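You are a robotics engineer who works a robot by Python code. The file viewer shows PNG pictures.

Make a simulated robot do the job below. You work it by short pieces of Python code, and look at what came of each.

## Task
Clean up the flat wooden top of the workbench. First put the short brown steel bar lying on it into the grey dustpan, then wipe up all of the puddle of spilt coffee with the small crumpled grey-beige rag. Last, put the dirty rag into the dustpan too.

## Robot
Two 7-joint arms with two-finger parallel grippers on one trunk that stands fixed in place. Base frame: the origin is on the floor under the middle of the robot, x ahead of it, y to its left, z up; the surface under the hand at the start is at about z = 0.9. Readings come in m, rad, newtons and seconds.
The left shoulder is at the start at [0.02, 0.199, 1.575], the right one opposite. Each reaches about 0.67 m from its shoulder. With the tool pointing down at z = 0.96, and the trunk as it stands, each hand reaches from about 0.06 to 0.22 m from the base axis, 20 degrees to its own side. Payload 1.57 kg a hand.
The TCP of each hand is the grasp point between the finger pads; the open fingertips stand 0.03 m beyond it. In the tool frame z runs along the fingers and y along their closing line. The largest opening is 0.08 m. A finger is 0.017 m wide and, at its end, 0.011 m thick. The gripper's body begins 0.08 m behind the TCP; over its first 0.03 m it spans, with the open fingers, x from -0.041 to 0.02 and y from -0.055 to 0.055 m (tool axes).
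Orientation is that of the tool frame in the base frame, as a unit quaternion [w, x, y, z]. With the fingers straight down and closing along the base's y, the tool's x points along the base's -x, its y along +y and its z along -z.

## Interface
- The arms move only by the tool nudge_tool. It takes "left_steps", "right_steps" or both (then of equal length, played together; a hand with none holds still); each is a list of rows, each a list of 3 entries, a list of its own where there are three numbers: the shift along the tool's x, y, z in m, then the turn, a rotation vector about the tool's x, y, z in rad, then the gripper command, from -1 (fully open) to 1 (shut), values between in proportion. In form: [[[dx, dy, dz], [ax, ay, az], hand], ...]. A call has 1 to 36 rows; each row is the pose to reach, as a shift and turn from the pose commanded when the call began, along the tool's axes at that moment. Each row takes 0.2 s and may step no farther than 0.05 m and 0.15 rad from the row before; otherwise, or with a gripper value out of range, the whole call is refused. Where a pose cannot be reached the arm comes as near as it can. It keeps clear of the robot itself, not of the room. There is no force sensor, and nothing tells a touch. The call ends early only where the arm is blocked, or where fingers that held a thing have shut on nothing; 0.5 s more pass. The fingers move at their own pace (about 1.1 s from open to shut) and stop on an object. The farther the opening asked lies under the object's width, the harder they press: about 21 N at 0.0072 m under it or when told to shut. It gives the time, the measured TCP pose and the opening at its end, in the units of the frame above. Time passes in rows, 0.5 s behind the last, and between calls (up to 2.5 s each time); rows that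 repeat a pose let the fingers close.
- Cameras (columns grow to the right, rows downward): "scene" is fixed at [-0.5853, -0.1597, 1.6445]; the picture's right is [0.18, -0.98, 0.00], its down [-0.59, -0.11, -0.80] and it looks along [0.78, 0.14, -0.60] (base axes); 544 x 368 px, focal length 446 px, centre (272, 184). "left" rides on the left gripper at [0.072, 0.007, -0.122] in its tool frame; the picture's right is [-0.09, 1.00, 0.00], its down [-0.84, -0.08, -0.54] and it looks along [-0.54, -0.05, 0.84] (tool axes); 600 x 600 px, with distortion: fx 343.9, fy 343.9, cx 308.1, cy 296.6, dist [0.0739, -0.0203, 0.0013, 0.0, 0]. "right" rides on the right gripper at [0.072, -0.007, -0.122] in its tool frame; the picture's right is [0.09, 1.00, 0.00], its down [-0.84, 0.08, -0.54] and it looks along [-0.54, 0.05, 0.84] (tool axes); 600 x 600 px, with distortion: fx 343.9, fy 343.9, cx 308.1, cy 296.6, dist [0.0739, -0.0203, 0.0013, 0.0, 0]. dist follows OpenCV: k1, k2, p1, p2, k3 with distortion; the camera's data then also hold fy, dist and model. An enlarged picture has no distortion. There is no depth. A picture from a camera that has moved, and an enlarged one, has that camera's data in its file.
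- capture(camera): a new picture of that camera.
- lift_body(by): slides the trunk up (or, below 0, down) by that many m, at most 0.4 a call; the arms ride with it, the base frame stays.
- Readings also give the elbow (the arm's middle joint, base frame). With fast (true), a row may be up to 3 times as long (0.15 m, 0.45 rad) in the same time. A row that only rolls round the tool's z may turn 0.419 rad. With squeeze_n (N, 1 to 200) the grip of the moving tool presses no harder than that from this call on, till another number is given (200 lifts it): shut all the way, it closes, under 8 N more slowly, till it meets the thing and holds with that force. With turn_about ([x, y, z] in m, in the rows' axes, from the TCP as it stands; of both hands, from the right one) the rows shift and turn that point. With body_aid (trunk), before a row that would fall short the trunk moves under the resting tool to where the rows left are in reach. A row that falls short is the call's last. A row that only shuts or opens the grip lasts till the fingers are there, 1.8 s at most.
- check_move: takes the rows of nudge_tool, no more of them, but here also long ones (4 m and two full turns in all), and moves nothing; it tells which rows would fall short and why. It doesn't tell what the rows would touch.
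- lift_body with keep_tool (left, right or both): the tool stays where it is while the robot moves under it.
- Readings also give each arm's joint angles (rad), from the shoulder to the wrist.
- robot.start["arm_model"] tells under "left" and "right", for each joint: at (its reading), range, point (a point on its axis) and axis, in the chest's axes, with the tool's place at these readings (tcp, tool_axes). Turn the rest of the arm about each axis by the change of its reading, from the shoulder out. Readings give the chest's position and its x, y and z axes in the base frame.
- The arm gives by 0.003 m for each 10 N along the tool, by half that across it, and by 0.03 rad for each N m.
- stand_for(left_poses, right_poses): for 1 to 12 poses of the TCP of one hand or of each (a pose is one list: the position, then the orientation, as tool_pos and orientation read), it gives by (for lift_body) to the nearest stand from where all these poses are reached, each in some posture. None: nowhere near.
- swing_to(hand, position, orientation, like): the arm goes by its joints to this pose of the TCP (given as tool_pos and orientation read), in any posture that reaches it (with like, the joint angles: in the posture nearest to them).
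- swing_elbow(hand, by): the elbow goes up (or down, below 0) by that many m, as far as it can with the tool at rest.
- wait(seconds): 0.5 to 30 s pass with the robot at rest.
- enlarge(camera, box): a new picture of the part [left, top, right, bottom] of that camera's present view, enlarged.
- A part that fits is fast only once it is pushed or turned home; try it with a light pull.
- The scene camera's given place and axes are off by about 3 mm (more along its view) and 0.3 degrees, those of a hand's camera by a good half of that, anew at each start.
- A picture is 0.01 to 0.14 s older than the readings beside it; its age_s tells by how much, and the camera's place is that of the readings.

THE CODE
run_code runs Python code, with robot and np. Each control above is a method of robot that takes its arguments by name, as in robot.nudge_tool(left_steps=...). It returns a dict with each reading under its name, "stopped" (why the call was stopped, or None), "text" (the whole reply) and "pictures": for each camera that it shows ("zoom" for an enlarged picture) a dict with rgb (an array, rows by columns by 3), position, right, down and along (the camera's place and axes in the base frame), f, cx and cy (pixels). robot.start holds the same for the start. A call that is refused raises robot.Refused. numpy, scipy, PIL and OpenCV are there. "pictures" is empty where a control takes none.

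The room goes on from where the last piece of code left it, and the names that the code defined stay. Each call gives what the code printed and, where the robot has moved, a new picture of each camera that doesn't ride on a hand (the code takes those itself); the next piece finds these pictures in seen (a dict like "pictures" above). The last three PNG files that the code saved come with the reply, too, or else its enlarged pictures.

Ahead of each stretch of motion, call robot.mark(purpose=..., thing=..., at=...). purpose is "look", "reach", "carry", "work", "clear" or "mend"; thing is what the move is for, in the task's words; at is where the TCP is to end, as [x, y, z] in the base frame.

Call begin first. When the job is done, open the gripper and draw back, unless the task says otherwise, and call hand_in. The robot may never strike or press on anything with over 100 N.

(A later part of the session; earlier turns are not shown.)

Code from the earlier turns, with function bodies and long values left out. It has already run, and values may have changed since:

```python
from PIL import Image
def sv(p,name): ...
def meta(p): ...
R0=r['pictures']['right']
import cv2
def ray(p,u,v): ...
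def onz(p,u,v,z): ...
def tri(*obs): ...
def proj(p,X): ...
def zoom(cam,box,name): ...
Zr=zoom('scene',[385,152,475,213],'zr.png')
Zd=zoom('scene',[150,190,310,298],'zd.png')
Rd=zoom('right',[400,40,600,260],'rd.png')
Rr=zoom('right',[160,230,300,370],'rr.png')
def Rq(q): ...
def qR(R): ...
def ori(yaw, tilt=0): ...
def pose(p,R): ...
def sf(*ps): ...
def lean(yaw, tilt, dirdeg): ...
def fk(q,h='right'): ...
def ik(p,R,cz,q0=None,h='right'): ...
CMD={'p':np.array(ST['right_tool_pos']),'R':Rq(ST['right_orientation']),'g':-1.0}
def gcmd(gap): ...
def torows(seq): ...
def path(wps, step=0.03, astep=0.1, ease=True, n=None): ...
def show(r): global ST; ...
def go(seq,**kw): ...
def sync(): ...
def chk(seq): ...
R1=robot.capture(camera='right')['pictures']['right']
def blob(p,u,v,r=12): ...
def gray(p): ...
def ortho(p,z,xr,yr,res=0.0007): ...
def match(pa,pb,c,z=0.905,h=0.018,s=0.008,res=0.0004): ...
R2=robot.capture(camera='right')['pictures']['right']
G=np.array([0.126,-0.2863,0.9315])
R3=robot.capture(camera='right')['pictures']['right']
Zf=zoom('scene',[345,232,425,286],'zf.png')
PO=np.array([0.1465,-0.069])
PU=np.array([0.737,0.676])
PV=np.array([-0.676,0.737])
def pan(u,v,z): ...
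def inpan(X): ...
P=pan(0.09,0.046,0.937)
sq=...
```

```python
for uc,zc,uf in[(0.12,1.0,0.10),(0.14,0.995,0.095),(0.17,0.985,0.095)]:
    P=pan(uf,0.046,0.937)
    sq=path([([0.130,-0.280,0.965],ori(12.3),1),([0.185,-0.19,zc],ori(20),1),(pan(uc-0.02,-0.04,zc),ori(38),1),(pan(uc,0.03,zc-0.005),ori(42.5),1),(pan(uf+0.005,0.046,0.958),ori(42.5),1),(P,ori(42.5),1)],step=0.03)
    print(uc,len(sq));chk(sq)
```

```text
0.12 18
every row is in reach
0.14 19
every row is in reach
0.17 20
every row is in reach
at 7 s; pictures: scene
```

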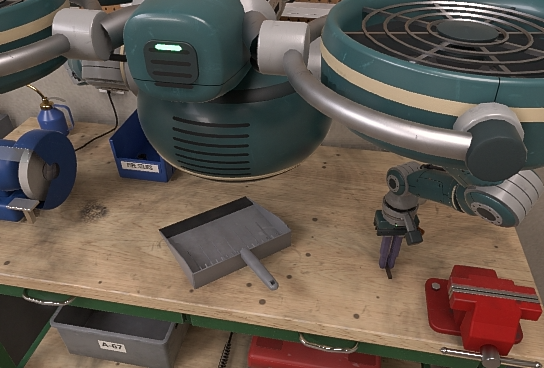

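```python
uc,zc,uf=0.135,1.0,0.095
P=pan(uf,0.046,0.936)
sq=path([([0.130,-0.280,0.965],ori(12.3),1),([0.185,-0.19,zc],ori(20),1),(pan(uc-0.02,-0.04,zc),ori(38),1),(pan(uc,0.03,zc-0.005),ori(42.5),1),(pan(uf+0.005,0.046,0.958),ori(42.5),1),(P,ori(42.5),1)],step=0.03)
t=robot.check_move(right_steps=torows(sq))['text'];print(t)
if t.startswith('every'):
    robot.mark(purpose='carry',thing='short brown steel bar',at=P.tolist())
    go(sq)
R4=robot.capture(camera='right')['pictures']['right'];sv(R4,'r4.png')
Zf=zoom('scene',[200,180,320,261],'zf.png')
```

```text
every row is in reach
t 8.6 stopped stopped in row 7 (right hand): the held thing left the tool; the commanded pose is now the measured one | pos [0.1949, -0.1701, 1.0009] q [-0.001, -0.19, 0.982, -0.001] gap 0.0 | J [0.009, 0.641, -0.628, 2.25, 0.527, -1.81, 0.485] elbow [0.044, -0.3319, 1.1793] chest [-0.0007, 0.0011, 1.3797] left [0.3969, 0.2957, 1.089]
err [ 0.0095 -0.1992  0.0649] [-0.003  0.001 -0.36 ]
time: 8.6
left_tool_pos: [0.3969, 0.2957, 1.089]
left_orientation: [-0.001, 0.0, 1.0, -0.001]
left_finger_gap: 0.08
left_joint angles: [1.04, 0.808, -1.021, 1.307, 1.187, -1.614, 0.391]
left_elbow: [0.1819, 0.3552, 1.2982]
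right_tool_pos: [0.1949, -0.1701, 1.0009]
right_orientation: [-0.001, -0.19, 0.982, -0.001]
right_finger_gap: 0.0
right_joint angles: [0.009, 0.641, -0.628, 2.25, 0.527, -1.81, 0.485]
right_elbow: [0.044, -0.3319, 1.1793]
right joints allow a turn about the tool's z of: [2.793, -4.014]
trunk travel left (down, up): [-0.755, 0.485]
chest position: [-0.0007, 0.0011, 1.3797]
chest axes: [[1.0, 0.0, 0.0001], [0.0, 1.0, 0.0001], [-0.0001, -0.0001, 1.0]]
stopped in row 7 (right hand): the held thing left the tool; the commanded pose is now the measured one
at 9 s; pictures: scene, r4.png, zf.png
```

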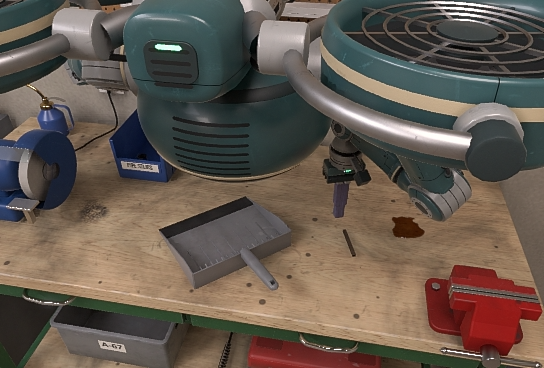

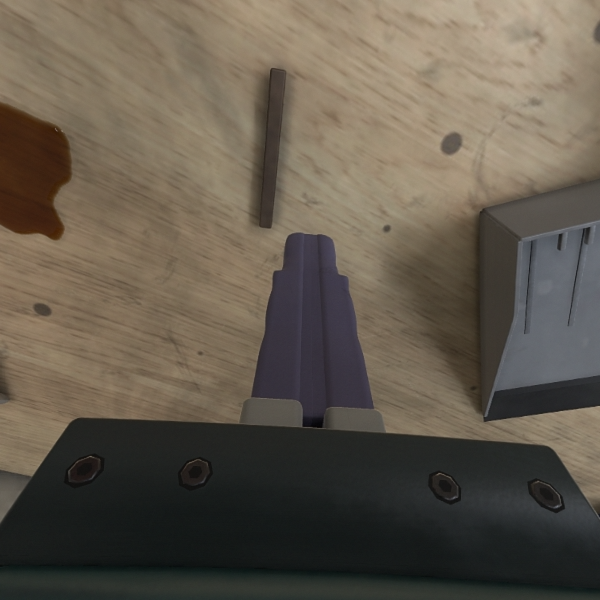

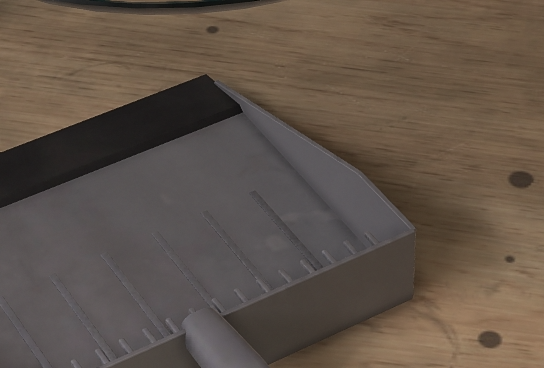

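```python
sync();CMD['g']=1.0
Zq=robot.enlarge(camera='scene',box=[345,232,425,286])['pictures']['zoom']
print('tip at grasp',tri((R3,321,235),(Zq,273,247)),'bar top',tri((R3,317.5,167),(Zq,308,308)),'bottom',tri((R3,317.5,163.5),(Zq,308,320)))
Image.fromarray(np.asarray(R3['rgb']).astype(np.uint8)).crop((250,150,380,350)).resize((520,800),Image.LANCZOS).save('r3c.png')
Rb=zoom('right',[185,55,375,245],'rb.png')
Zb=zoom('scene',[305,205,395,266],'zb.png')
```

```text
tip at grasp (array([ 0.1123, -0.2834,  0.9085]), [0.0009, 0.0009]) bar top (array([ 0.0849, -0.2937,  0.9123]), [0.0015, 0.0015]) bottom (array([ 0.0844, -0.2941,  0.9076]), [0.0011, 0.0011])
at 9 s; pictures: r3c.png, rb.png, zb.png
```

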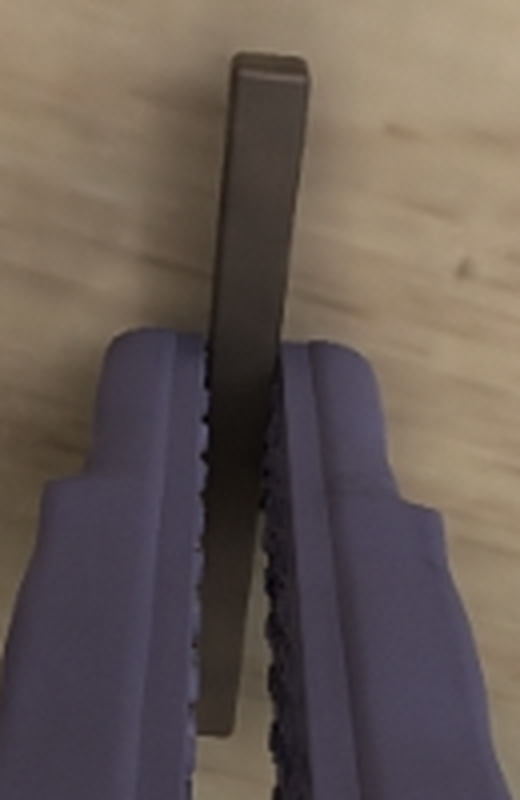

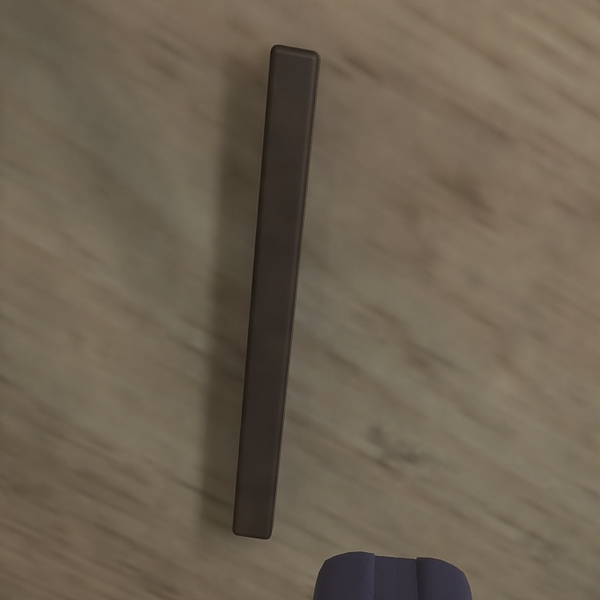

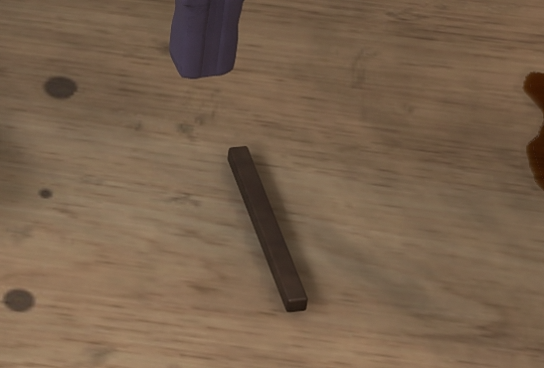

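```python
a=onz(Rb,295,51,0.909);b=onz(Rb,252,537,0.909);c=(a+b)/2;yaw=np.degrees(np.arctan2(*(b-a)[1::-1]));print(a,b,c,yaw,np.linalg.norm(b-a))
print(tri((Rb,295,51),(Zb,296,299)),tri((Rb,252,537),(Zb,238,148)))
G=np.array([c[0]+0.002,c[1]-0.0008,0.929])
robot.mark(purpose='mend',thing='short brown steel bar',at=G.tolist())
g=gcmd(0.028)
sq=path([(G+[0.002,0.004,0.05],ori(yaw),g),(G+[0,0,0.025],ori(yaw),g),(G,ori(yaw),g)],n=9)
sq=[(p,R,g) for p,R,_ in sq]
go(sq,squeeze_n=12)
R5=robot.capture(camera='right')['pictures']['right']
Rb=zoom('right',[210,150,400,340],'rb.png')
Zb=zoom('scene',[305,205,395,266],'zb.png')
```

```text
[ 0.137809   -0.21555455  0.909     ] [ 0.21792933 -0.18840877  0.909     ] [ 0.17786917 -0.20198166  0.909     ] 18.71702826591595 0.08459409109286406
(array([ 0.1377, -0.2146,  0.913 ]), [0.0007, 0.0007]) (array([ 0.2164, -0.1884,  0.9128]), [0.0002, 0.0002])
t 10.7 stopped None | pos [0.18, -0.2038, 0.929] q [-0.001, -0.165, 0.986, 0.0] gap 0.0279 | J [-0.15, 0.703, -0.609, 2.026, 0.457, -1.464, 0.415] elbow [0.0119, -0.3419, 1.1874] chest [-0.0006, 0.001, 1.3798] left [0.3969, 0.2954, 1.089]
err [ 0.0001 -0.001   0.    ] [-0.     0.002  0.005]
at 11 s; pictures: scene, rb.png, zb.png
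```

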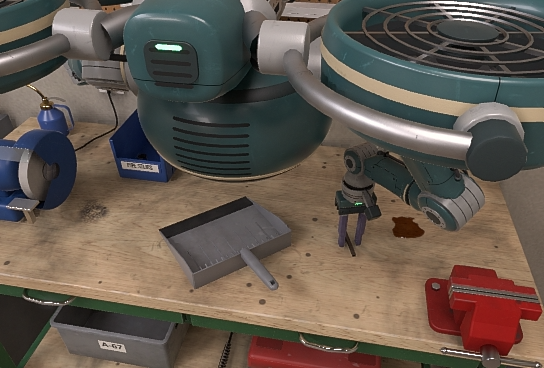

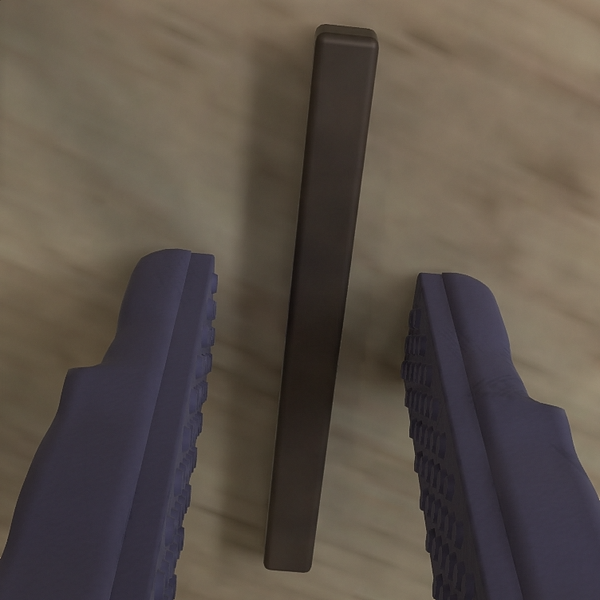

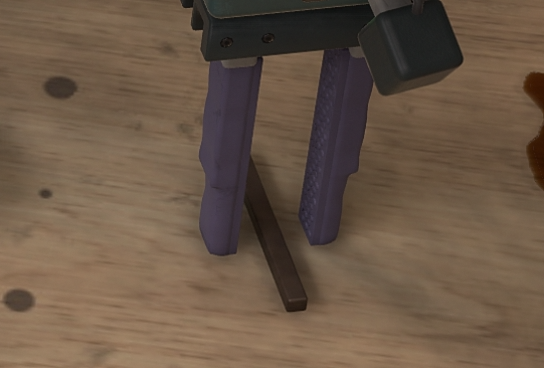

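```python
print('tipR',tri((Rb,214,254),(Zb,310,245)),'tipL',tri((Rb,418,273),(Zb,236,253)))
print('bar top',tri((Rb,348,38),(Zb,296,299)),'bottom',tri((Rb,348,26),(Zb,296,310)))
# scene-only: fingertip midpoint against the bar's line
for z in(0.906,0.908,0.910,0.912):
    m=(onz(Zb,310,245,z)+onz(Zb,236,253,z))/2;print(z,m.round(4),((onz(Rb,214,254,z)+onz(Rb,418,273,z))/2).round(4))
for c_ in[(0.185,-0.12),(0.124,-0.112),(0.108,-0.23),(0.2,-0.27),(0.15,-0.3)]:
    m,a,b=match(R0,R5,c_,z=0.902);m2,a2,b2=match(R4,R5,c_,z=0.902);print(c_,round(m,2),tri((R0,*a),(R5,*b)),round(m2,2),tri((R4,*a2),(R5,*b2)))
```

```text
tipR (array([ 0.1724, -0.2189,  0.9076]), [0.0005, 0.0005]) tipL (array([ 0.1635, -0.1913,  0.9068]), [0.0006, 0.0006])
bar top (array([ 0.1378, -0.2146,  0.9126]), [0.0007, 0.0007]) bottom (array([ 0.1373, -0.2149,  0.9075]), [0.0004, 0.0004])
0.906 [ 0.1695 -0.2048  0.906 ] [ 0.1682 -0.2055  0.906 ]
0.908 [ 0.1674 -0.2046  0.908 ] [ 0.1674 -0.2058  0.908 ]
0.91 [ 0.1654 -0.2045  0.91  ] [ 0.1667 -0.2062  0.91  ]
0.912 [ 0.1634 -0.2044  0.912 ] [ 0.1659 -0.2065  0.912 ]
(0.185, -0.12) 0.71 (array([ 0.185 , -0.1211,  0.9039]), [0.0004, 0.0004]) 0.73 (array([ 0.1842, -0.121 ,  0.9048]), [0.0001, 0.0001])
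(0.124, -0.112) 0.77 (array([ 0.1246, -0.1122,  0.9019]), [0.0006, 0.0006]) 0.74 (array([ 0.1243, -0.1131,  0.9045]), [0.0003, 0.0003])
(0.108, -0.23) 0.16 (array([ 0.1086, -0.2301,  0.9037]), [0.0006, 0.0006]) 0.04 (array([ 0.1084, -0.2302,  0.9021]), [0.0004, 0.0004])
(0.2, -0.27) 0.86 (array([ 0.1995, -0.27  ,  0.9054]), [0.0001, 0.0001]) 0.91 (array([ 0.1987, -0.2686,  0.9057]), [0.0003, 0.0003])
(0.15, -0.3) 0.22 (array([ 0.1501, -0.2997,  0.9064]), [0.0004, 0.0004]) 0.22 (array([ 0.1495, -0.2968,  0.9075]), [0.0007, 0.0007])
at 11 s; pictures: none, as the robot has not moved
```

```python
G2=G+[0,0,-0.0006]
go([(G2,ori(yaw),gcmd(0.018)),(G2,ori(yaw),1.0)],squeeze_n=12)
Rb=zoom('right',[210,150,400,340],'rb.png')
Zb=zoom('scene',[305,205,395,266],'zb.png')
```

```text
t 12.0 stopped None | pos [0.1789, -0.2048, 0.9294] q [0.0, -0.163, 0.987, 0.0] gap 0.0074 | J [-0.152, 0.702, -0.607, 2.026, 0.457, -1.464, 0.419] elbow [0.0119, -0.3419, 1.1874] chest [-0.0007, 0.0008, 1.3797] left [0.3969, 0.2952, 1.0887]
err [-0.001 -0.002  0.001] [0.    0.    0.001]
at 12 s; pictures: scene, rb.png, zb.png
```

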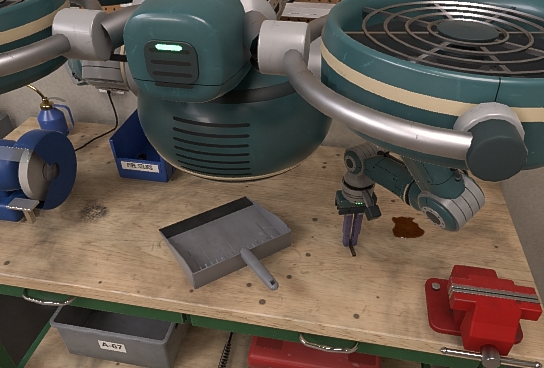

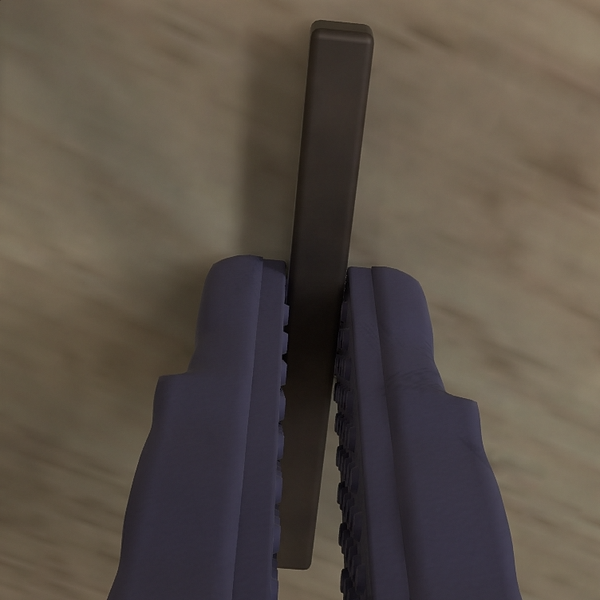

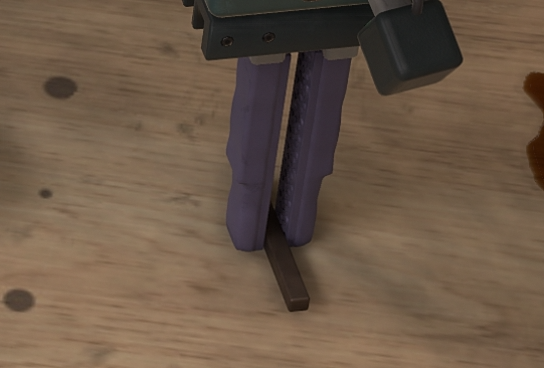

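```python
uc,zc,uf=0.135,0.998,0.095
P=pan(uf,0.046,0.934)
sq=path([(G+[0.004,0.006,0.032],ori(yaw),1),([0.212,-0.125,zc-0.002],ori(27),1),(pan(uc-0.02,-0.04,zc),ori(38),1),(pan(uc,0.03,zc-0.005),ori(42.5),1),(pan(uf+0.005,0.046,0.958),ori(42.5),1),(P,ori(42.5),1)],step=0.028)
t=robot.check_move(right_steps=torows(sq))['text'];print(t,len(sq))
if t.startswith('every'):
    robot.mark(purpose='carry',thing='short brown steel bar',at=P.tolist())
    go(sq)
R6=robot.capture(camera='right')['pictures']['right'];sv(R6,'r6.png')
Zf=zoom('scene',[200,180,320,261],'zf.png')
```

```text
every row is in reach 16
t 15.5 stopped None | pos [0.1829, 0.0263, 0.9339] q [0.001, -0.362, 0.932, 0.003] gap 0.0068 | J [0.257, 0.003, -1.157, 1.552, 0.239, -1.644, 0.422] elbow [0.0887, -0.1756, 1.1497] chest [-0.0008, 0.0011, 1.3797] left [0.3967, 0.2955, 1.0889]
err [-0.0025 -0.0028 -0.0001] [ 0.006  0.    -0.001]
at 16 s; pictures: scene, r6.png, zf.png
```

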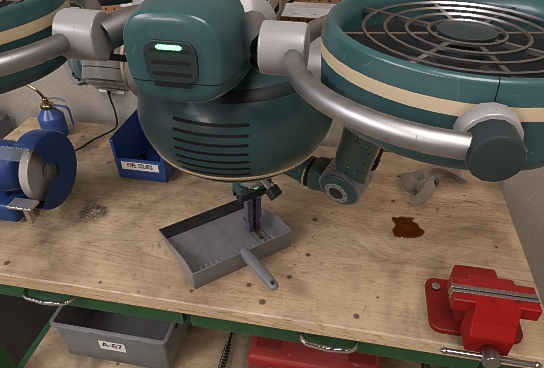

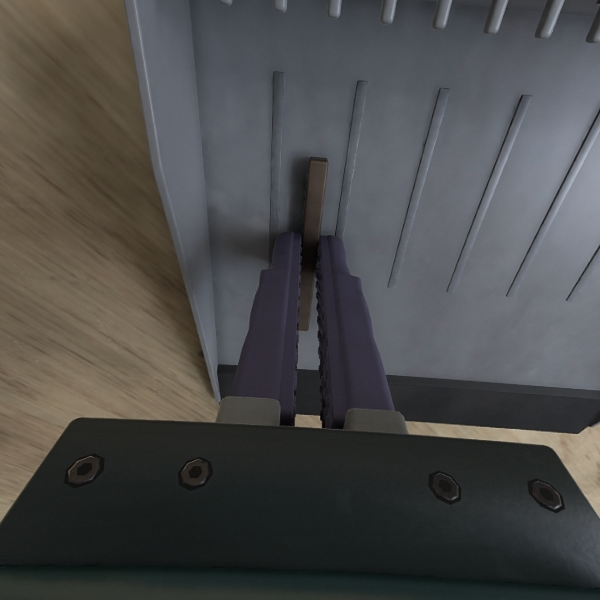

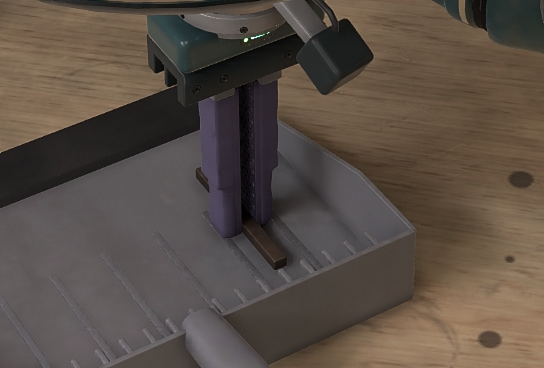

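```python
print('ridge',tri((Rr,270,330),(Zr,240,135)),tri((Rr,200,421),(Zr,290,97)),tri((Rr,130,431),(Zr,335,98)))
print('arch',tri((Rr,200,320),(Zr,295,146)),'lobe',tri((Rr,338,235),(Zr,191,205)),tri((Rr,285,297),(Zr,228,163)))
print('far fold',onz(Zr,400,57,0.93),onz(Zr,260,90,0.925))
H=np.array([0.405,-0.385,1.02]);RH=ori(-15,15)
g=gcmd(0.022)
c0=dict(CMD);CMD['g']=g
sq1=[(P+[0,0,-0.001],ori(42.5),g),(P+[0,0,-0.001],ori(42.5),g),(P+[0,0,-0.001],ori(42.5),g)]
sq2=path([(pan(0.10,0.046,0.962),ori(42.5),g),(pan(0.14,0.025,0.995),ori(40),g),([0.29,-0.10,1.02],ori(22,5),gcmd(0.05)),([0.37,-0.30,1.03],ori(-5,13),-1),(H,RH,-1)],step=0.038)
CMD.update(c0);print(len(sq2));chk(sq1+sq2)
print(ik([0.425,-0.39,0.938],RH,1.38))
```

```text
ridge (array([ 0.4   , -0.378 ,  0.9697]), [0.0003, 0.0003]) (array([ 0.4447, -0.4045,  0.9619]), [0.0005, 0.0005]) (array([ 0.4541, -0.4274,  0.958 ]), [0.0013, 0.0013])
arch (array([ 0.4008, -0.401 ,  0.9663]), [0.0008, 0.0008]) lobe (array([ 0.3777, -0.3606,  0.9465]), [0.0003, 0.0003]) (array([ 0.3952, -0.3753,  0.9579]), [0.0001, 0.0001])
far fold [ 0.53614023 -0.47075813  0.93      ] [ 0.50382257 -0.40514402  0.925     ]
17
every row is in reach
(array([ 0.77,  0.49, -0.42,  0.43,  0.7 , -0.93, -0.04]), np.float64(0.0006), array([ 0.188, -0.301,  1.241]))
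at 16 s; pictures: scene
```

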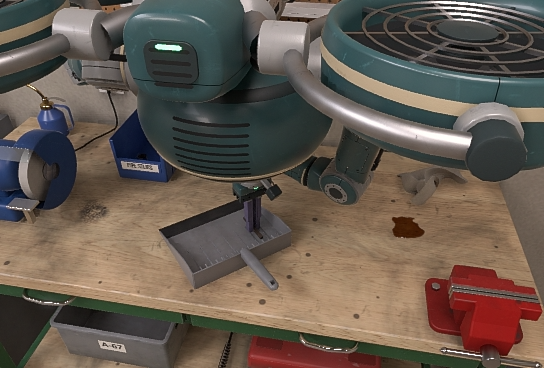

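```python
H=np.array([0.385,-0.38,1.035]);RH=ori(-15,15)
g=gcmd(0.022)
U=pan(0.125,0.042,0.99)
c0=dict(CMD);CMD['g']=g
sq1=[(P+[0,0,-0.001],ori(42.5),1.0),(P+[0,0,-0.001],ori(42.5),g)]
sq2=path([(pan(0.10,0.046,0.96),ori(42.5),g),(U,ori(42.5),g)],n=4)
CMD.update(c0)
t=robot.check_move(right_steps=torows(sq1+sq2))['text'];print(t)
assert t.startswith('every')
robot.mark(purpose='clear',thing='short brown steel bar',at=U.tolist())
r=go(sq1+sq2)
assert not r['stopped']
sq=path([(pan(0.14,0.0,1.002),ori(38),g),([0.29,-0.11,1.025],ori(22,5),gcmd(0.05)),([0.365,-0.30,1.04],ori(-5,13),-1),(H,RH,-1)],step=0.038)
t=robot.check_move(right_steps=torows(sq))['text'];print(t)
assert t.startswith('every')
robot.mark(purpose='reach',thing='small crumpled grey-beige rag',at=[0.415,-0.39,0.94])
go(sq)
R7=robot.capture(camera='right')['pictures']['right'];sv(R7,'r7.png')
Zf=zoom('scene',[150,190,310,298],'zf.png')
Rr7=zoom('right',[130,110,470,450],'rr7.png')
```

```text
every row is in reach
t 17.5 stopped None | pos [0.2103, 0.0481, 0.9911] q [0.0, -0.363, 0.932, -0.001] gap 0.022 | J [0.363, -0.108, -1.098, 1.595, 0.283, -1.848, 0.419] elbow [0.1153, -0.146, 1.1627] chest [-0.0007, 0.0011, 1.3797] left [0.3969, 0.2957, 1.089]
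err [0.0001 0.0016 0.0011] [-0.002 -0.001  0.001]
every row is in reach
t 20.9 stopped None | pos [0.384, -0.3793, 1.0361] q [0.13, 0.127, 0.983, -0.017] gap 0.08 | J [0.365, 0.684, -0.101, 1.436, 0.625, -1.513, 0.246] elbow [0.1092, -0.348, 1.2162] chest [-0.0007, 0.0011, 1.3797] left [0.3968, 0.2956, 1.0889]
err [-0.001   0.0007  0.0011] [-0.001 -0.001  0.005]
at 21 s; pictures: scene, r7.png, zf.png, rr7.png
```

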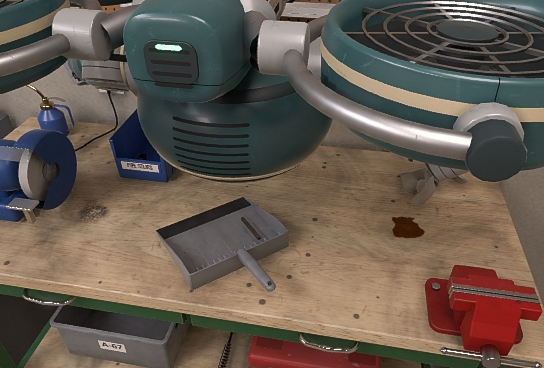

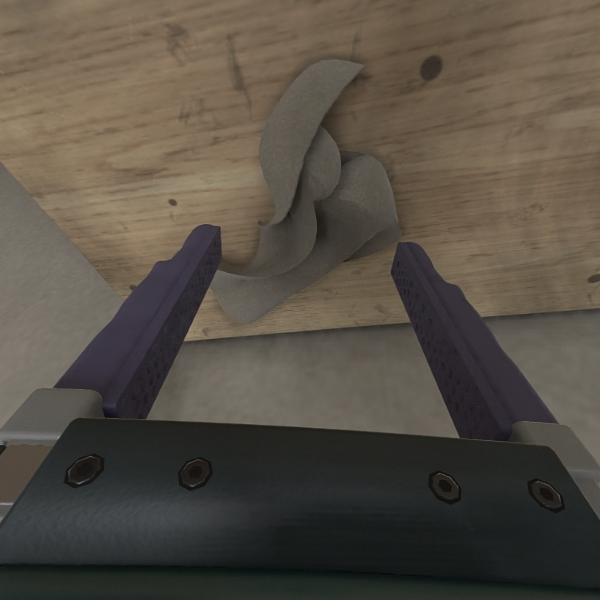

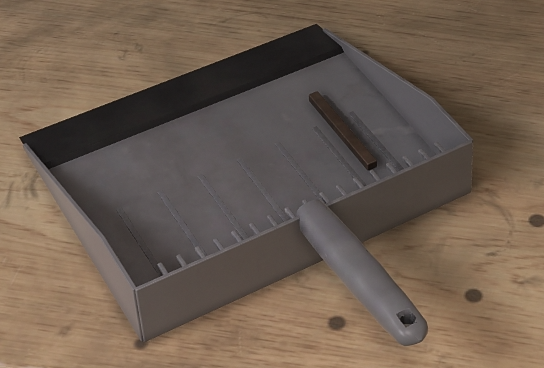

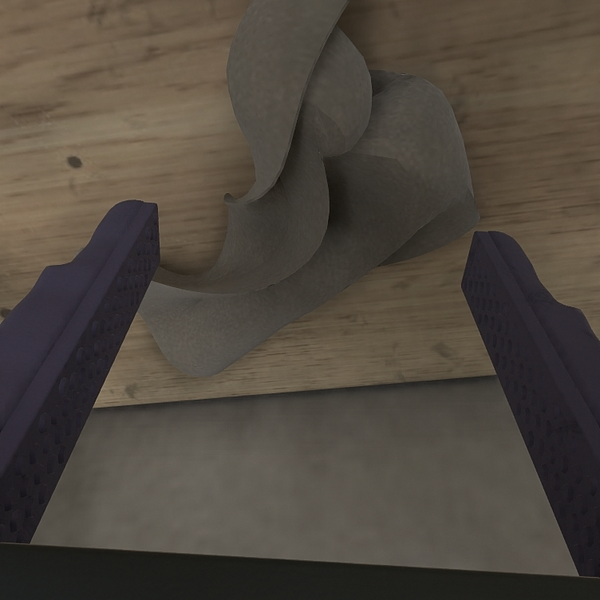

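```python
print('pan shift',onz(Zf,471,192,0.906)-onz(Zd,479,189,0.906),onz(Zf,19,138,0.906)-onz(Zd,29,135,0.906))
def orthogrid(p,z,xr,yr,name,res=0.0005,marks=()):
    I,xs,ys=ortho(p,z,xr,yr,res);I=np.clip(I*1.5,0,255).astype(np.uint8).copy()
    for x in np.arange(np.ceil(xr[0]*20)/20,xr[1],0.05):
        v=int((xr[1]-x)/res);cv2.line(I,(0,v),(I.shape[1],v),(0,200,255),1);cv2.putText(I,'%.2f'%x,(2,v-2),0,0.4,(255,255,0))
    for y in np.arange(np.ceil(yr[0]*20)/20,yr[1],0.05):
        u=int((yr[1]-y)/res);cv2.line(I,(u,0),(u,I.shape[0]),(0,200,255),1);cv2.putText(I,'%.2f'%y,(u+2,12),0,0.4,(255,255,0))
    for m in marks: cv2.circle(I,(int((yr[1]-m[1])/res),int((xr[1]-m[0])/res)),3,(255,0,0),-1)
    Image.fromarray(I).save(name)
orthogrid(R7,0.93,(0.3,0.58),(-0.54,-0.26),'o1.png')
orthogrid(R0,0.903,(0.12,0.42),(-0.5,-0.2),'o2.png')
print(tri((R7,363,66),(Zr,150,294)),tri((R7,401,233),(Zr,70,142)),tri((Rr7,323,157),(Rr,272,295)),tri((Rr7,226,196),(Zr,323,197)))
Rr8=zoom('right',[170,45,460,335],'rr8.png')
```

```text
pan shift [-3.81132395e-03  4.93054540e-03 -2.22044605e-16] [-0.00421412  0.00578901  0.        ]
(array([ 0.3413, -0.345 ,  0.9247]), [0.0008, 0.0008]) (array([ 0.4591, -0.3192,  0.9151]), [0.0007, 0.0007]) (array([ 0.3828, -0.3755,  0.975 ]), [0.0004, 0.0004]) (array([ 0.4269, -0.4248,  0.9227]), [0.0008, 0.0008])
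at 21 s; pictures: o1.png, o2.png, rr8.png
```

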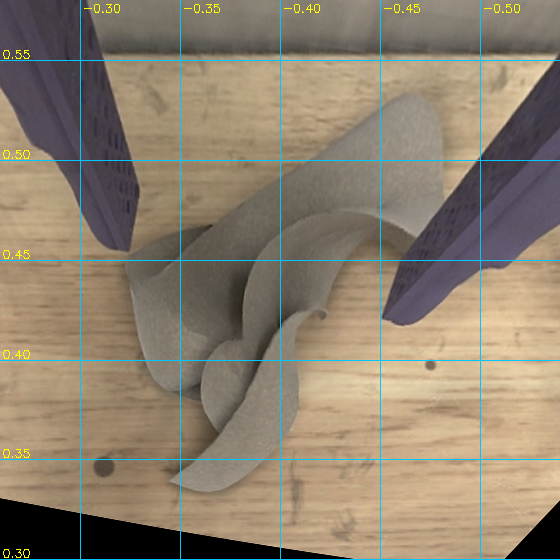

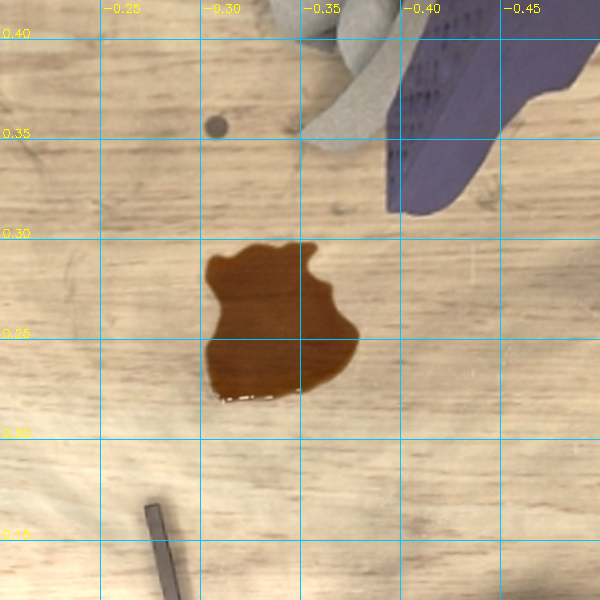

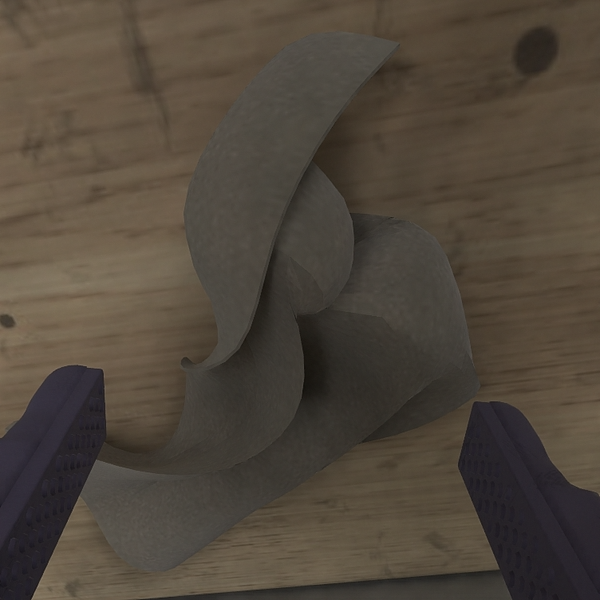

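```python
RG=ori(-33,19);d=RG.apply([0,0,1])
tip=np.array([0.434,-0.391,0.913]);GR=tip-0.029*d;print(GR)
sq=path([(GR-0.06*d,RG,-1),(GR,RG,-1)],step=0.022)
t=robot.check_move(right_steps=torows(sq))['text'];print(t,len(sq))
assert t.startswith('every')
robot.mark(purpose='reach',thing='small crumpled grey-beige rag',at=GR.tolist())
go(sq)
R8=robot.capture(camera='right')['pictures']['right'];sv(R8,'r8.png')
Zr2=zoom('scene',[375,150,485,224],'zr2.png')
```

```text
[ 0.42608171 -0.3858578   0.94042004]
every row is in reach 8
t 22.9 stopped None | pos [0.4262, -0.3852, 0.9388] q [0.159, 0.277, 0.947, -0.047] gap 0.08 | J [0.613, 0.428, -0.202, 0.7, 0.342, -1.012, 0.417] elbow [0.162, -0.2914, 1.214] chest [-0.0007, 0.0011, 1.3797] left [0.3968, 0.2956, 1.0889]
err [ 0.0001  0.0007 -0.0016] [-0.002 -0.001  0.007]
at 23 s; pictures: scene, r8.png, zr2.png
```

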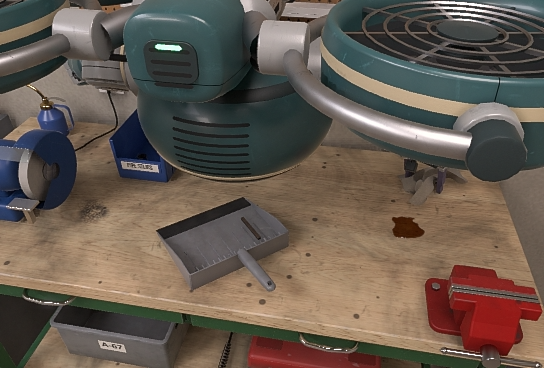

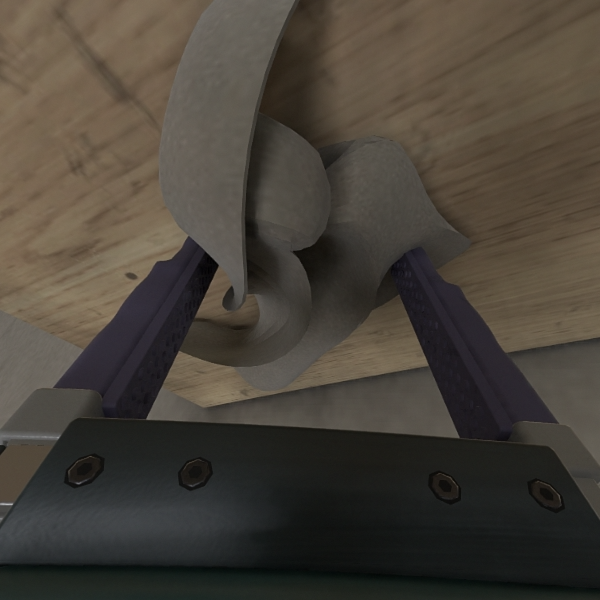

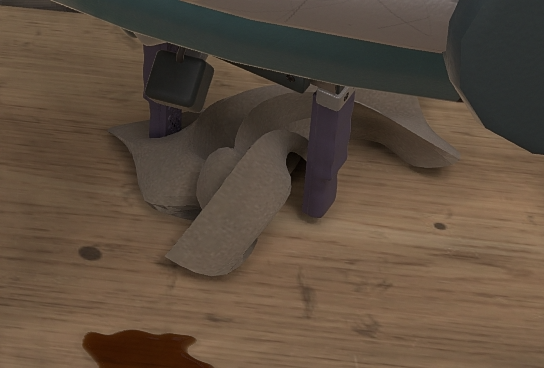

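```python
go([(GR,RG,1.0)],squeeze_n=200)
R9=robot.capture(camera='right')['pictures']['right'];sv(R9,'r9.png')
Zr2=zoom('scene',[375,150,485,224],'zr2.png')
```

```text
t 26.2 stopped None | pos [0.4257, -0.3867, 0.9394] q [0.158, 0.279, 0.946, -0.047] gap 0.0039 | J [0.611, 0.429, -0.201, 0.707, 0.339, -1.016, 0.426] elbow [0.1685, -0.2929, 1.2152] chest [-0.0007, 0.001, 1.3797] left [0.3969, 0.2955, 1.0889]
err [-0.0004 -0.0008 -0.001 ] [-0.     0.001  0.002]
at 27 s; pictures: scene, r9.png, zr2.png
```

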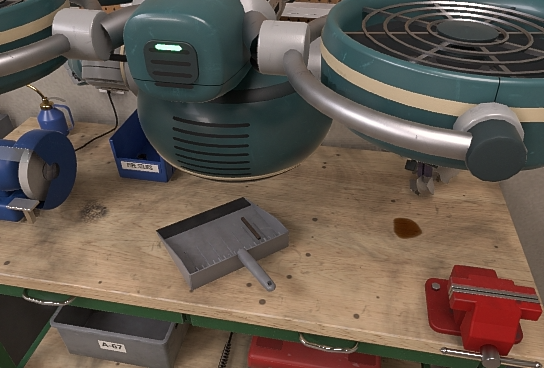

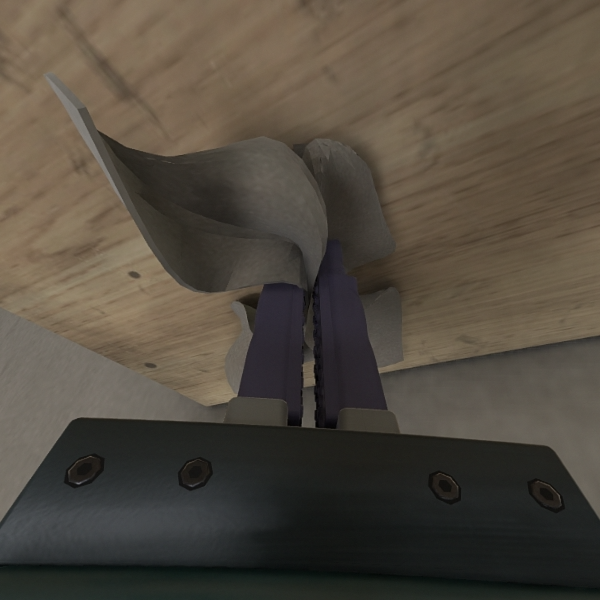

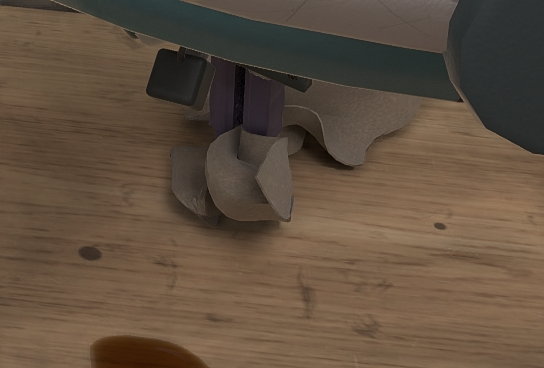

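```python
Zp=zoom('scene',[360,190,460,258],'zp.png')
Zw=zoom('scene',[330,150,510,272],'zw.png')
orthogrid(Zw,0.906,(0.15,0.55),(-0.55,-0.2),'o1.png',res=0.0006)
```

```text
at 27 s; pictures: zp.png, zw.png, o1.png
```

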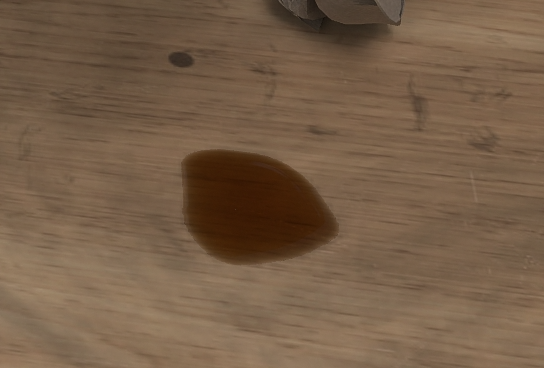

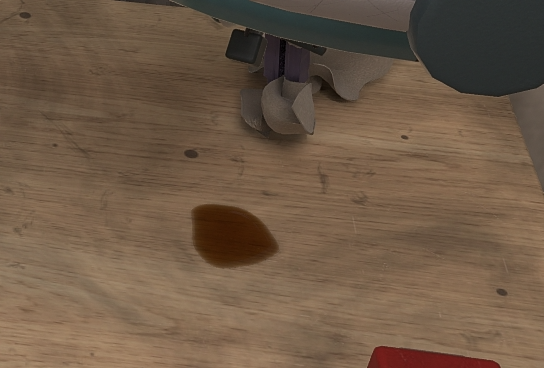

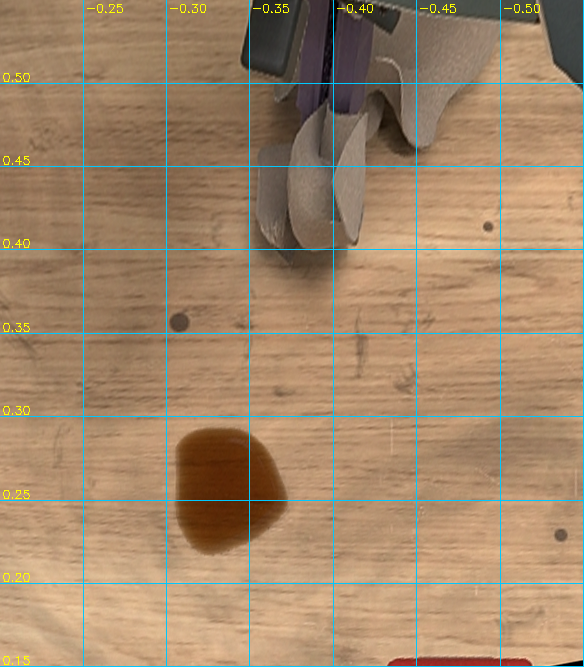

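```python
def tcp(tip,R): return np.array(tip,float)-0.029*R.apply([0,0,1])
RW=ori(-25,15)
A=tcp([0.335,-0.36,0.945],RW)
sq=path([(tcp([0.422,-0.387,0.945],RG),RG,1),(tcp([0.375,-0.372,0.958],RW),RW,1),(A,RW,1)],step=0.02)
chk(sq)
robot.mark(purpose='carry',thing='small crumpled grey-beige rag',at=A.tolist())
go(sq)
R10=robot.capture(camera='right')['pictures']['right'];sv(R10,'r10.png')
Zp=zoom('scene',[350,160,480,248],'zp.png')
```

```text
every row is in reach
t 28.8 stopped None | pos [0.3289, -0.3578, 0.9703] q [0.127, 0.215, 0.968, -0.029] gap 0.0037 | J [0.058, 0.628, -0.082, 1.6, 0.499, -1.377, 0.532] elbow [0.0564, -0.3374, 1.1858] chest [-0.0007, 0.0011, 1.3798] left [0.3967, 0.2955, 1.0889]
err [ 0.0007 -0.001  -0.0027] [-0.001  0.001 -0.001]
at 29 s; pictures: scene, r10.png, zp.png
```

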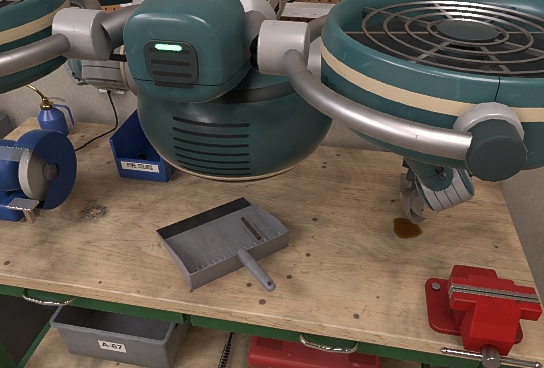

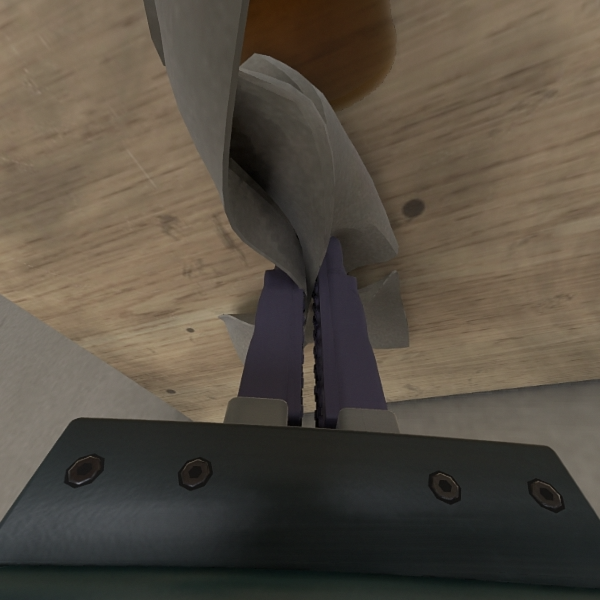

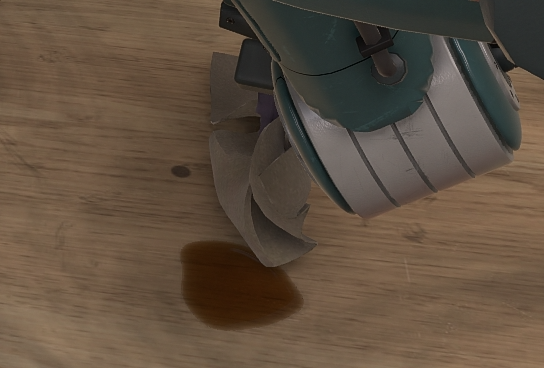

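```python
ZW=0.910
E=tcp([0.215,-0.330,ZW],RW)
sq=path([(tcp([0.322,-0.353,ZW+0.004],RW),RW,1),(tcp([0.30,-0.347,ZW],RW),RW,1),(E,RW,1)],step=0.009)
chk(sq);print(len(sq))
robot.mark(purpose='work',thing='puddle of spilt coffee',at=E.tolist())
go(sq)
R11=robot.capture(camera='right')['pictures']['right'];sv(R11,'r11.png')
Zp=zoom('scene',[340,180,470,268],'zp.png')
```

```text
every row is in reach
19
t 34.4 stopped None | pos [0.2109, -0.3272, 0.9388] q [0.134, 0.214, 0.967, -0.028] gap 0.0037 | J [-0.517, 0.595, 0.037, 1.983, 0.365, -1.201, 0.681] elbow [-0.053, -0.3367, 1.1969] chest [-0.0002, 0.0008, 1.3799] left [0.3978, 0.2946, 1.0893]
err [ 0.0027 -0.0004  0.0008] [-0.003 -0.013  0.001]
at 34 s; pictures: scene, r11.png, zp.png
```

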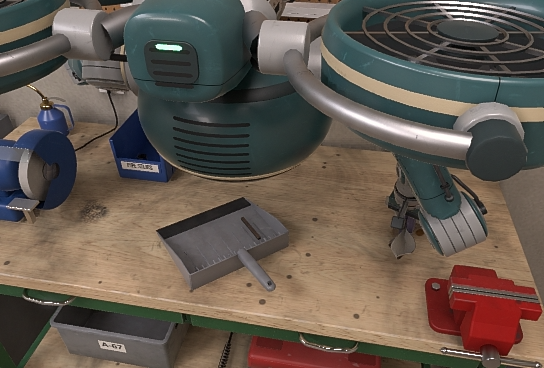

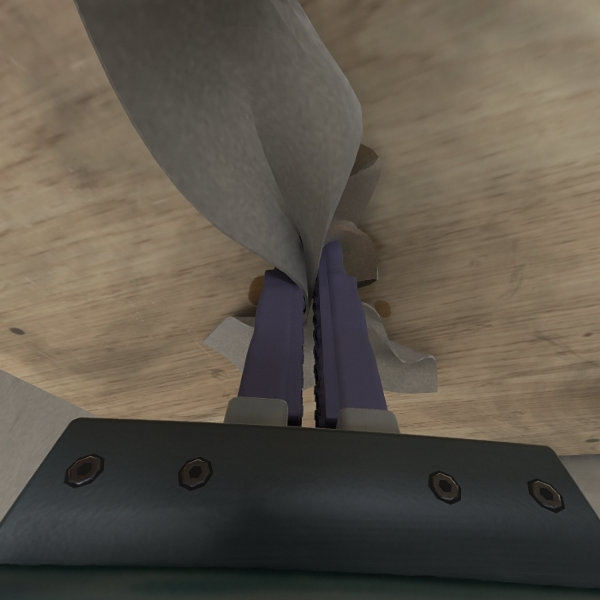

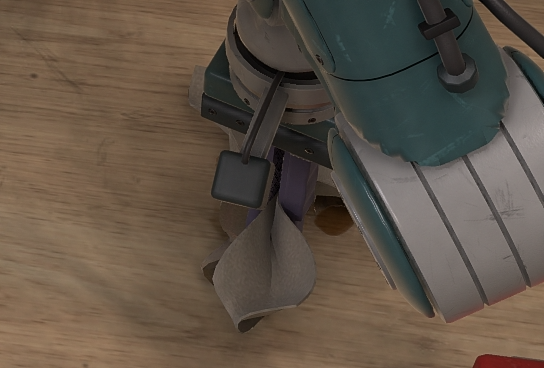

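```python
print(onz(R11,252,292,0.903),onz(R11,383,309,0.903),onz(Zp,335,218,0.906))
pts=[(0.212,-0.345),(0.228,-0.364),(0.255,-0.369),(0.285,-0.359),(0.301,-0.335),(0.293,-0.311),(0.26,-0.305),(0.225,-0.307),(0.205,-0.305)]
E=tcp([*pts[-1],ZW],RW)
sq=path([(tcp([x,y,ZW],RW),RW,1) for x,y in pts],step=0.009)
chk(sq);print(len(sq))
robot.mark(purpose='work',thing='puddle of spilt coffee',at=E.tolist())
go(sq)
R12=robot.capture(camera='right')['pictures']['right'];sv(R12,'r12.png')
Zp=zoom('scene',[340,180,470,268],'zp.png')
```

```text
[ 0.24367341 -0.37451754  0.903     ] [ 0.28303644 -0.30525236  0.903     ] [ 0.24759245 -0.36752082  0.906     ]
every row is in reach
29
t 40.5 stopped None | pos [0.2004, -0.3035, 0.9388] q [0.133, 0.215, 0.967, -0.028] gap 0.0037 | J [-0.546, 0.571, -0.03, 2.056, 0.281, -1.229, 0.761] elbow [-0.0634, -0.328, 1.1937] chest [-0.0004, 0.0009, 1.3799] left [0.3976, 0.2947, 1.0892]
err [ 0.0022 -0.0017  0.0008] [-0.002 -0.011 -0.001]
at 41 s; pictures: scene, r12.png, zp.png
```

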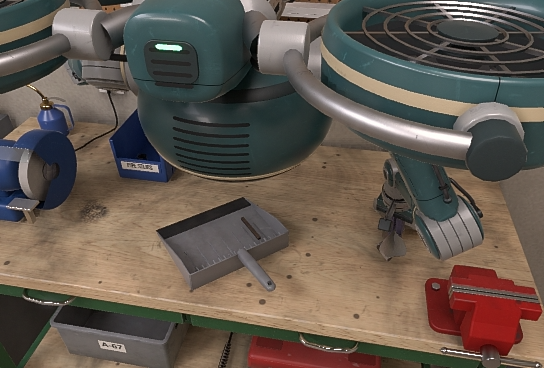

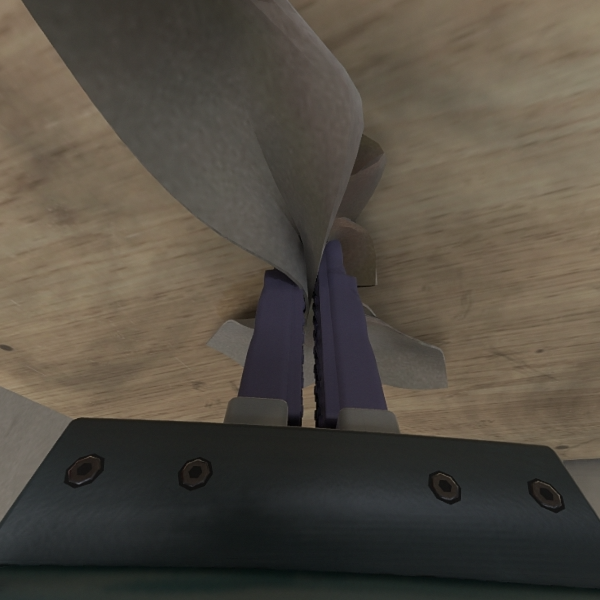

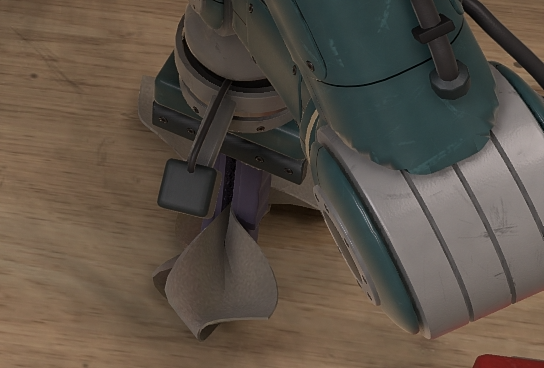

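```python
PO=np.array([0.1425,-0.064])
for u,v in[(0.09,0.135),(0.10,0.125)]:
  for R,n in[(ori(-25,0),'vert'),(ori(-25,15),'asis'),(lean(-25,10,130),'in10'),(lean(-25,20,130),'in20')]:
    a=pose(tcp(pan(u,v,0.93),R),R);b=pose(tcp(pan(u+0.02,v,1.02),R),R)
    print(u,v,n,sf(a),sf(b),sf(a,b),[ik(a[:3],R,cz)[:2] for cz in(1.48,1.50)])
```

```text
0.09 0.135 vert None None None [(array([ 0.02, -0.4 , -1.03,  0.87, -0.2 , -1.22,  1.57]), np.float64(0.0001)), (array([ 0.22, -0.4 , -1.41,  0.65,  0.17, -1.08,  1.77]), np.float64(0.0011))]
0.09 0.135 asis None None None [(array([ 0.12, -0.4 , -1.56,  0.78, -0.12, -1.28,  2.03]), np.float64(0.0085)), (array([ 0.12, -0.4 , -1.56,  0.7 , -0.13, -1.19,  2.05]), np.float64(0.0172))]
0.09 0.135 in10 0.0 0.1 0.1 [(array([ 0.  , -0.31, -0.9 ,  1.  , -0.02, -1.21,  1.36]), np.float64(0.0001)), (array([ 0.05, -0.35, -0.88,  0.81, -0.01, -1.08,  1.36]), np.float64(0.0002))]
0.09 0.135 in20 0.0 0.1 0.1 [(array([ 0.03, -0.25, -0.8 ,  1.02,  0.21, -1.19,  1.17]), np.float64(0.0001)), (array([ 0.08, -0.3 , -0.77,  0.83,  0.22, -1.06,  1.13]), np.float64(0.0001))]
0.1 0.125 vert None 0.1 None [(array([ 0.08, -0.4 , -1.04,  0.82, -0.14, -1.22,  1.56]), np.float64(0.0002)), (array([ 0.29, -0.4 , -1.49,  0.62,  0.3 , -1.06,  1.78]), np.float64(0.0026))]
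0.1 0.125 asis None None None [(array([ 0.17, -0.4 , -1.56,  0.77, -0.08, -1.27,  2.01]), np.float64(0.0089)), (array([ 0.16, -0.4 , -1.56,  0.69, -0.09, -1.17,  2.03]), np.float64(0.0177))]
0.1 0.125 in10 0.0 0.1 0.1 [(array([ 0.05, -0.32, -0.89,  0.96,  0.01, -1.2 ,  1.35]), np.float64(0.0001)), (array([ 0.1 , -0.37, -0.86,  0.75,  0.02, -1.07,  1.34]), np.float64(0.0002))]
0.1 0.125 in20 0.0 0.1 0.1 [(array([ 0.08, -0.26, -0.78,  0.96,  0.24, -1.18,  1.15]), np.float64(0.0001)), (array([ 0.14, -0.31, -0.75,  0.75,  0.25, -1.05,  1.11]), np.float64(0.0002))]
at 41 s; pictures: scene
```

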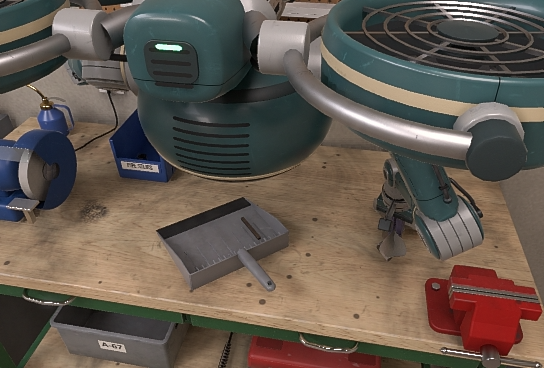

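```python
robot.mark(purpose='carry',thing='dirty rag',at=(CMD['p']+[0,0,0.09]).tolist())
r=robot.lift_body(by=0.09);show(r);print(r['text'][-300:])
CMD['p']=CMD['p']+[0,0,0.09];print(CMD['p'])
R13=robot.capture(camera='right')['pictures']['right'];sv(R13,'r13.png')
Zp=zoom('scene',[330,150,490,258],'zp.png')
```

```text
t 42.2 stopped None | pos [0.1969, -0.3019, 1.0258] q [0.128, 0.215, 0.968, -0.028] gap 0.0037 | J [-0.545, 0.586, -0.047, 2.047, 0.286, -1.227, 0.778] elbow [-0.0601, -0.3304, 1.2833] chest [0.0006, -0.0004, 1.4702] left [0.3958, 0.295, 1.179]
8, -0.028]
right_finger_gap: 0.0037
right_joint angles: [-0.545, 0.586, -0.047, 2.047, 0.286, -1.227, 0.778]
right_elbow: [-0.0601, -0.3304, 1.2833]
trunk travel left (down, up): [-0.845, 0.395]
chest position: [0.0006, -0.0004, 1.4702]
chest axes: [[1.0, 0.0, 0.0], [0.0, 1.0, 0.0], [0.0, 0.0, 1.0]]
[ 0.19819748 -0.30182793  1.02801185]
at 43 s; pictures: scene, r13.png, zp.png
```

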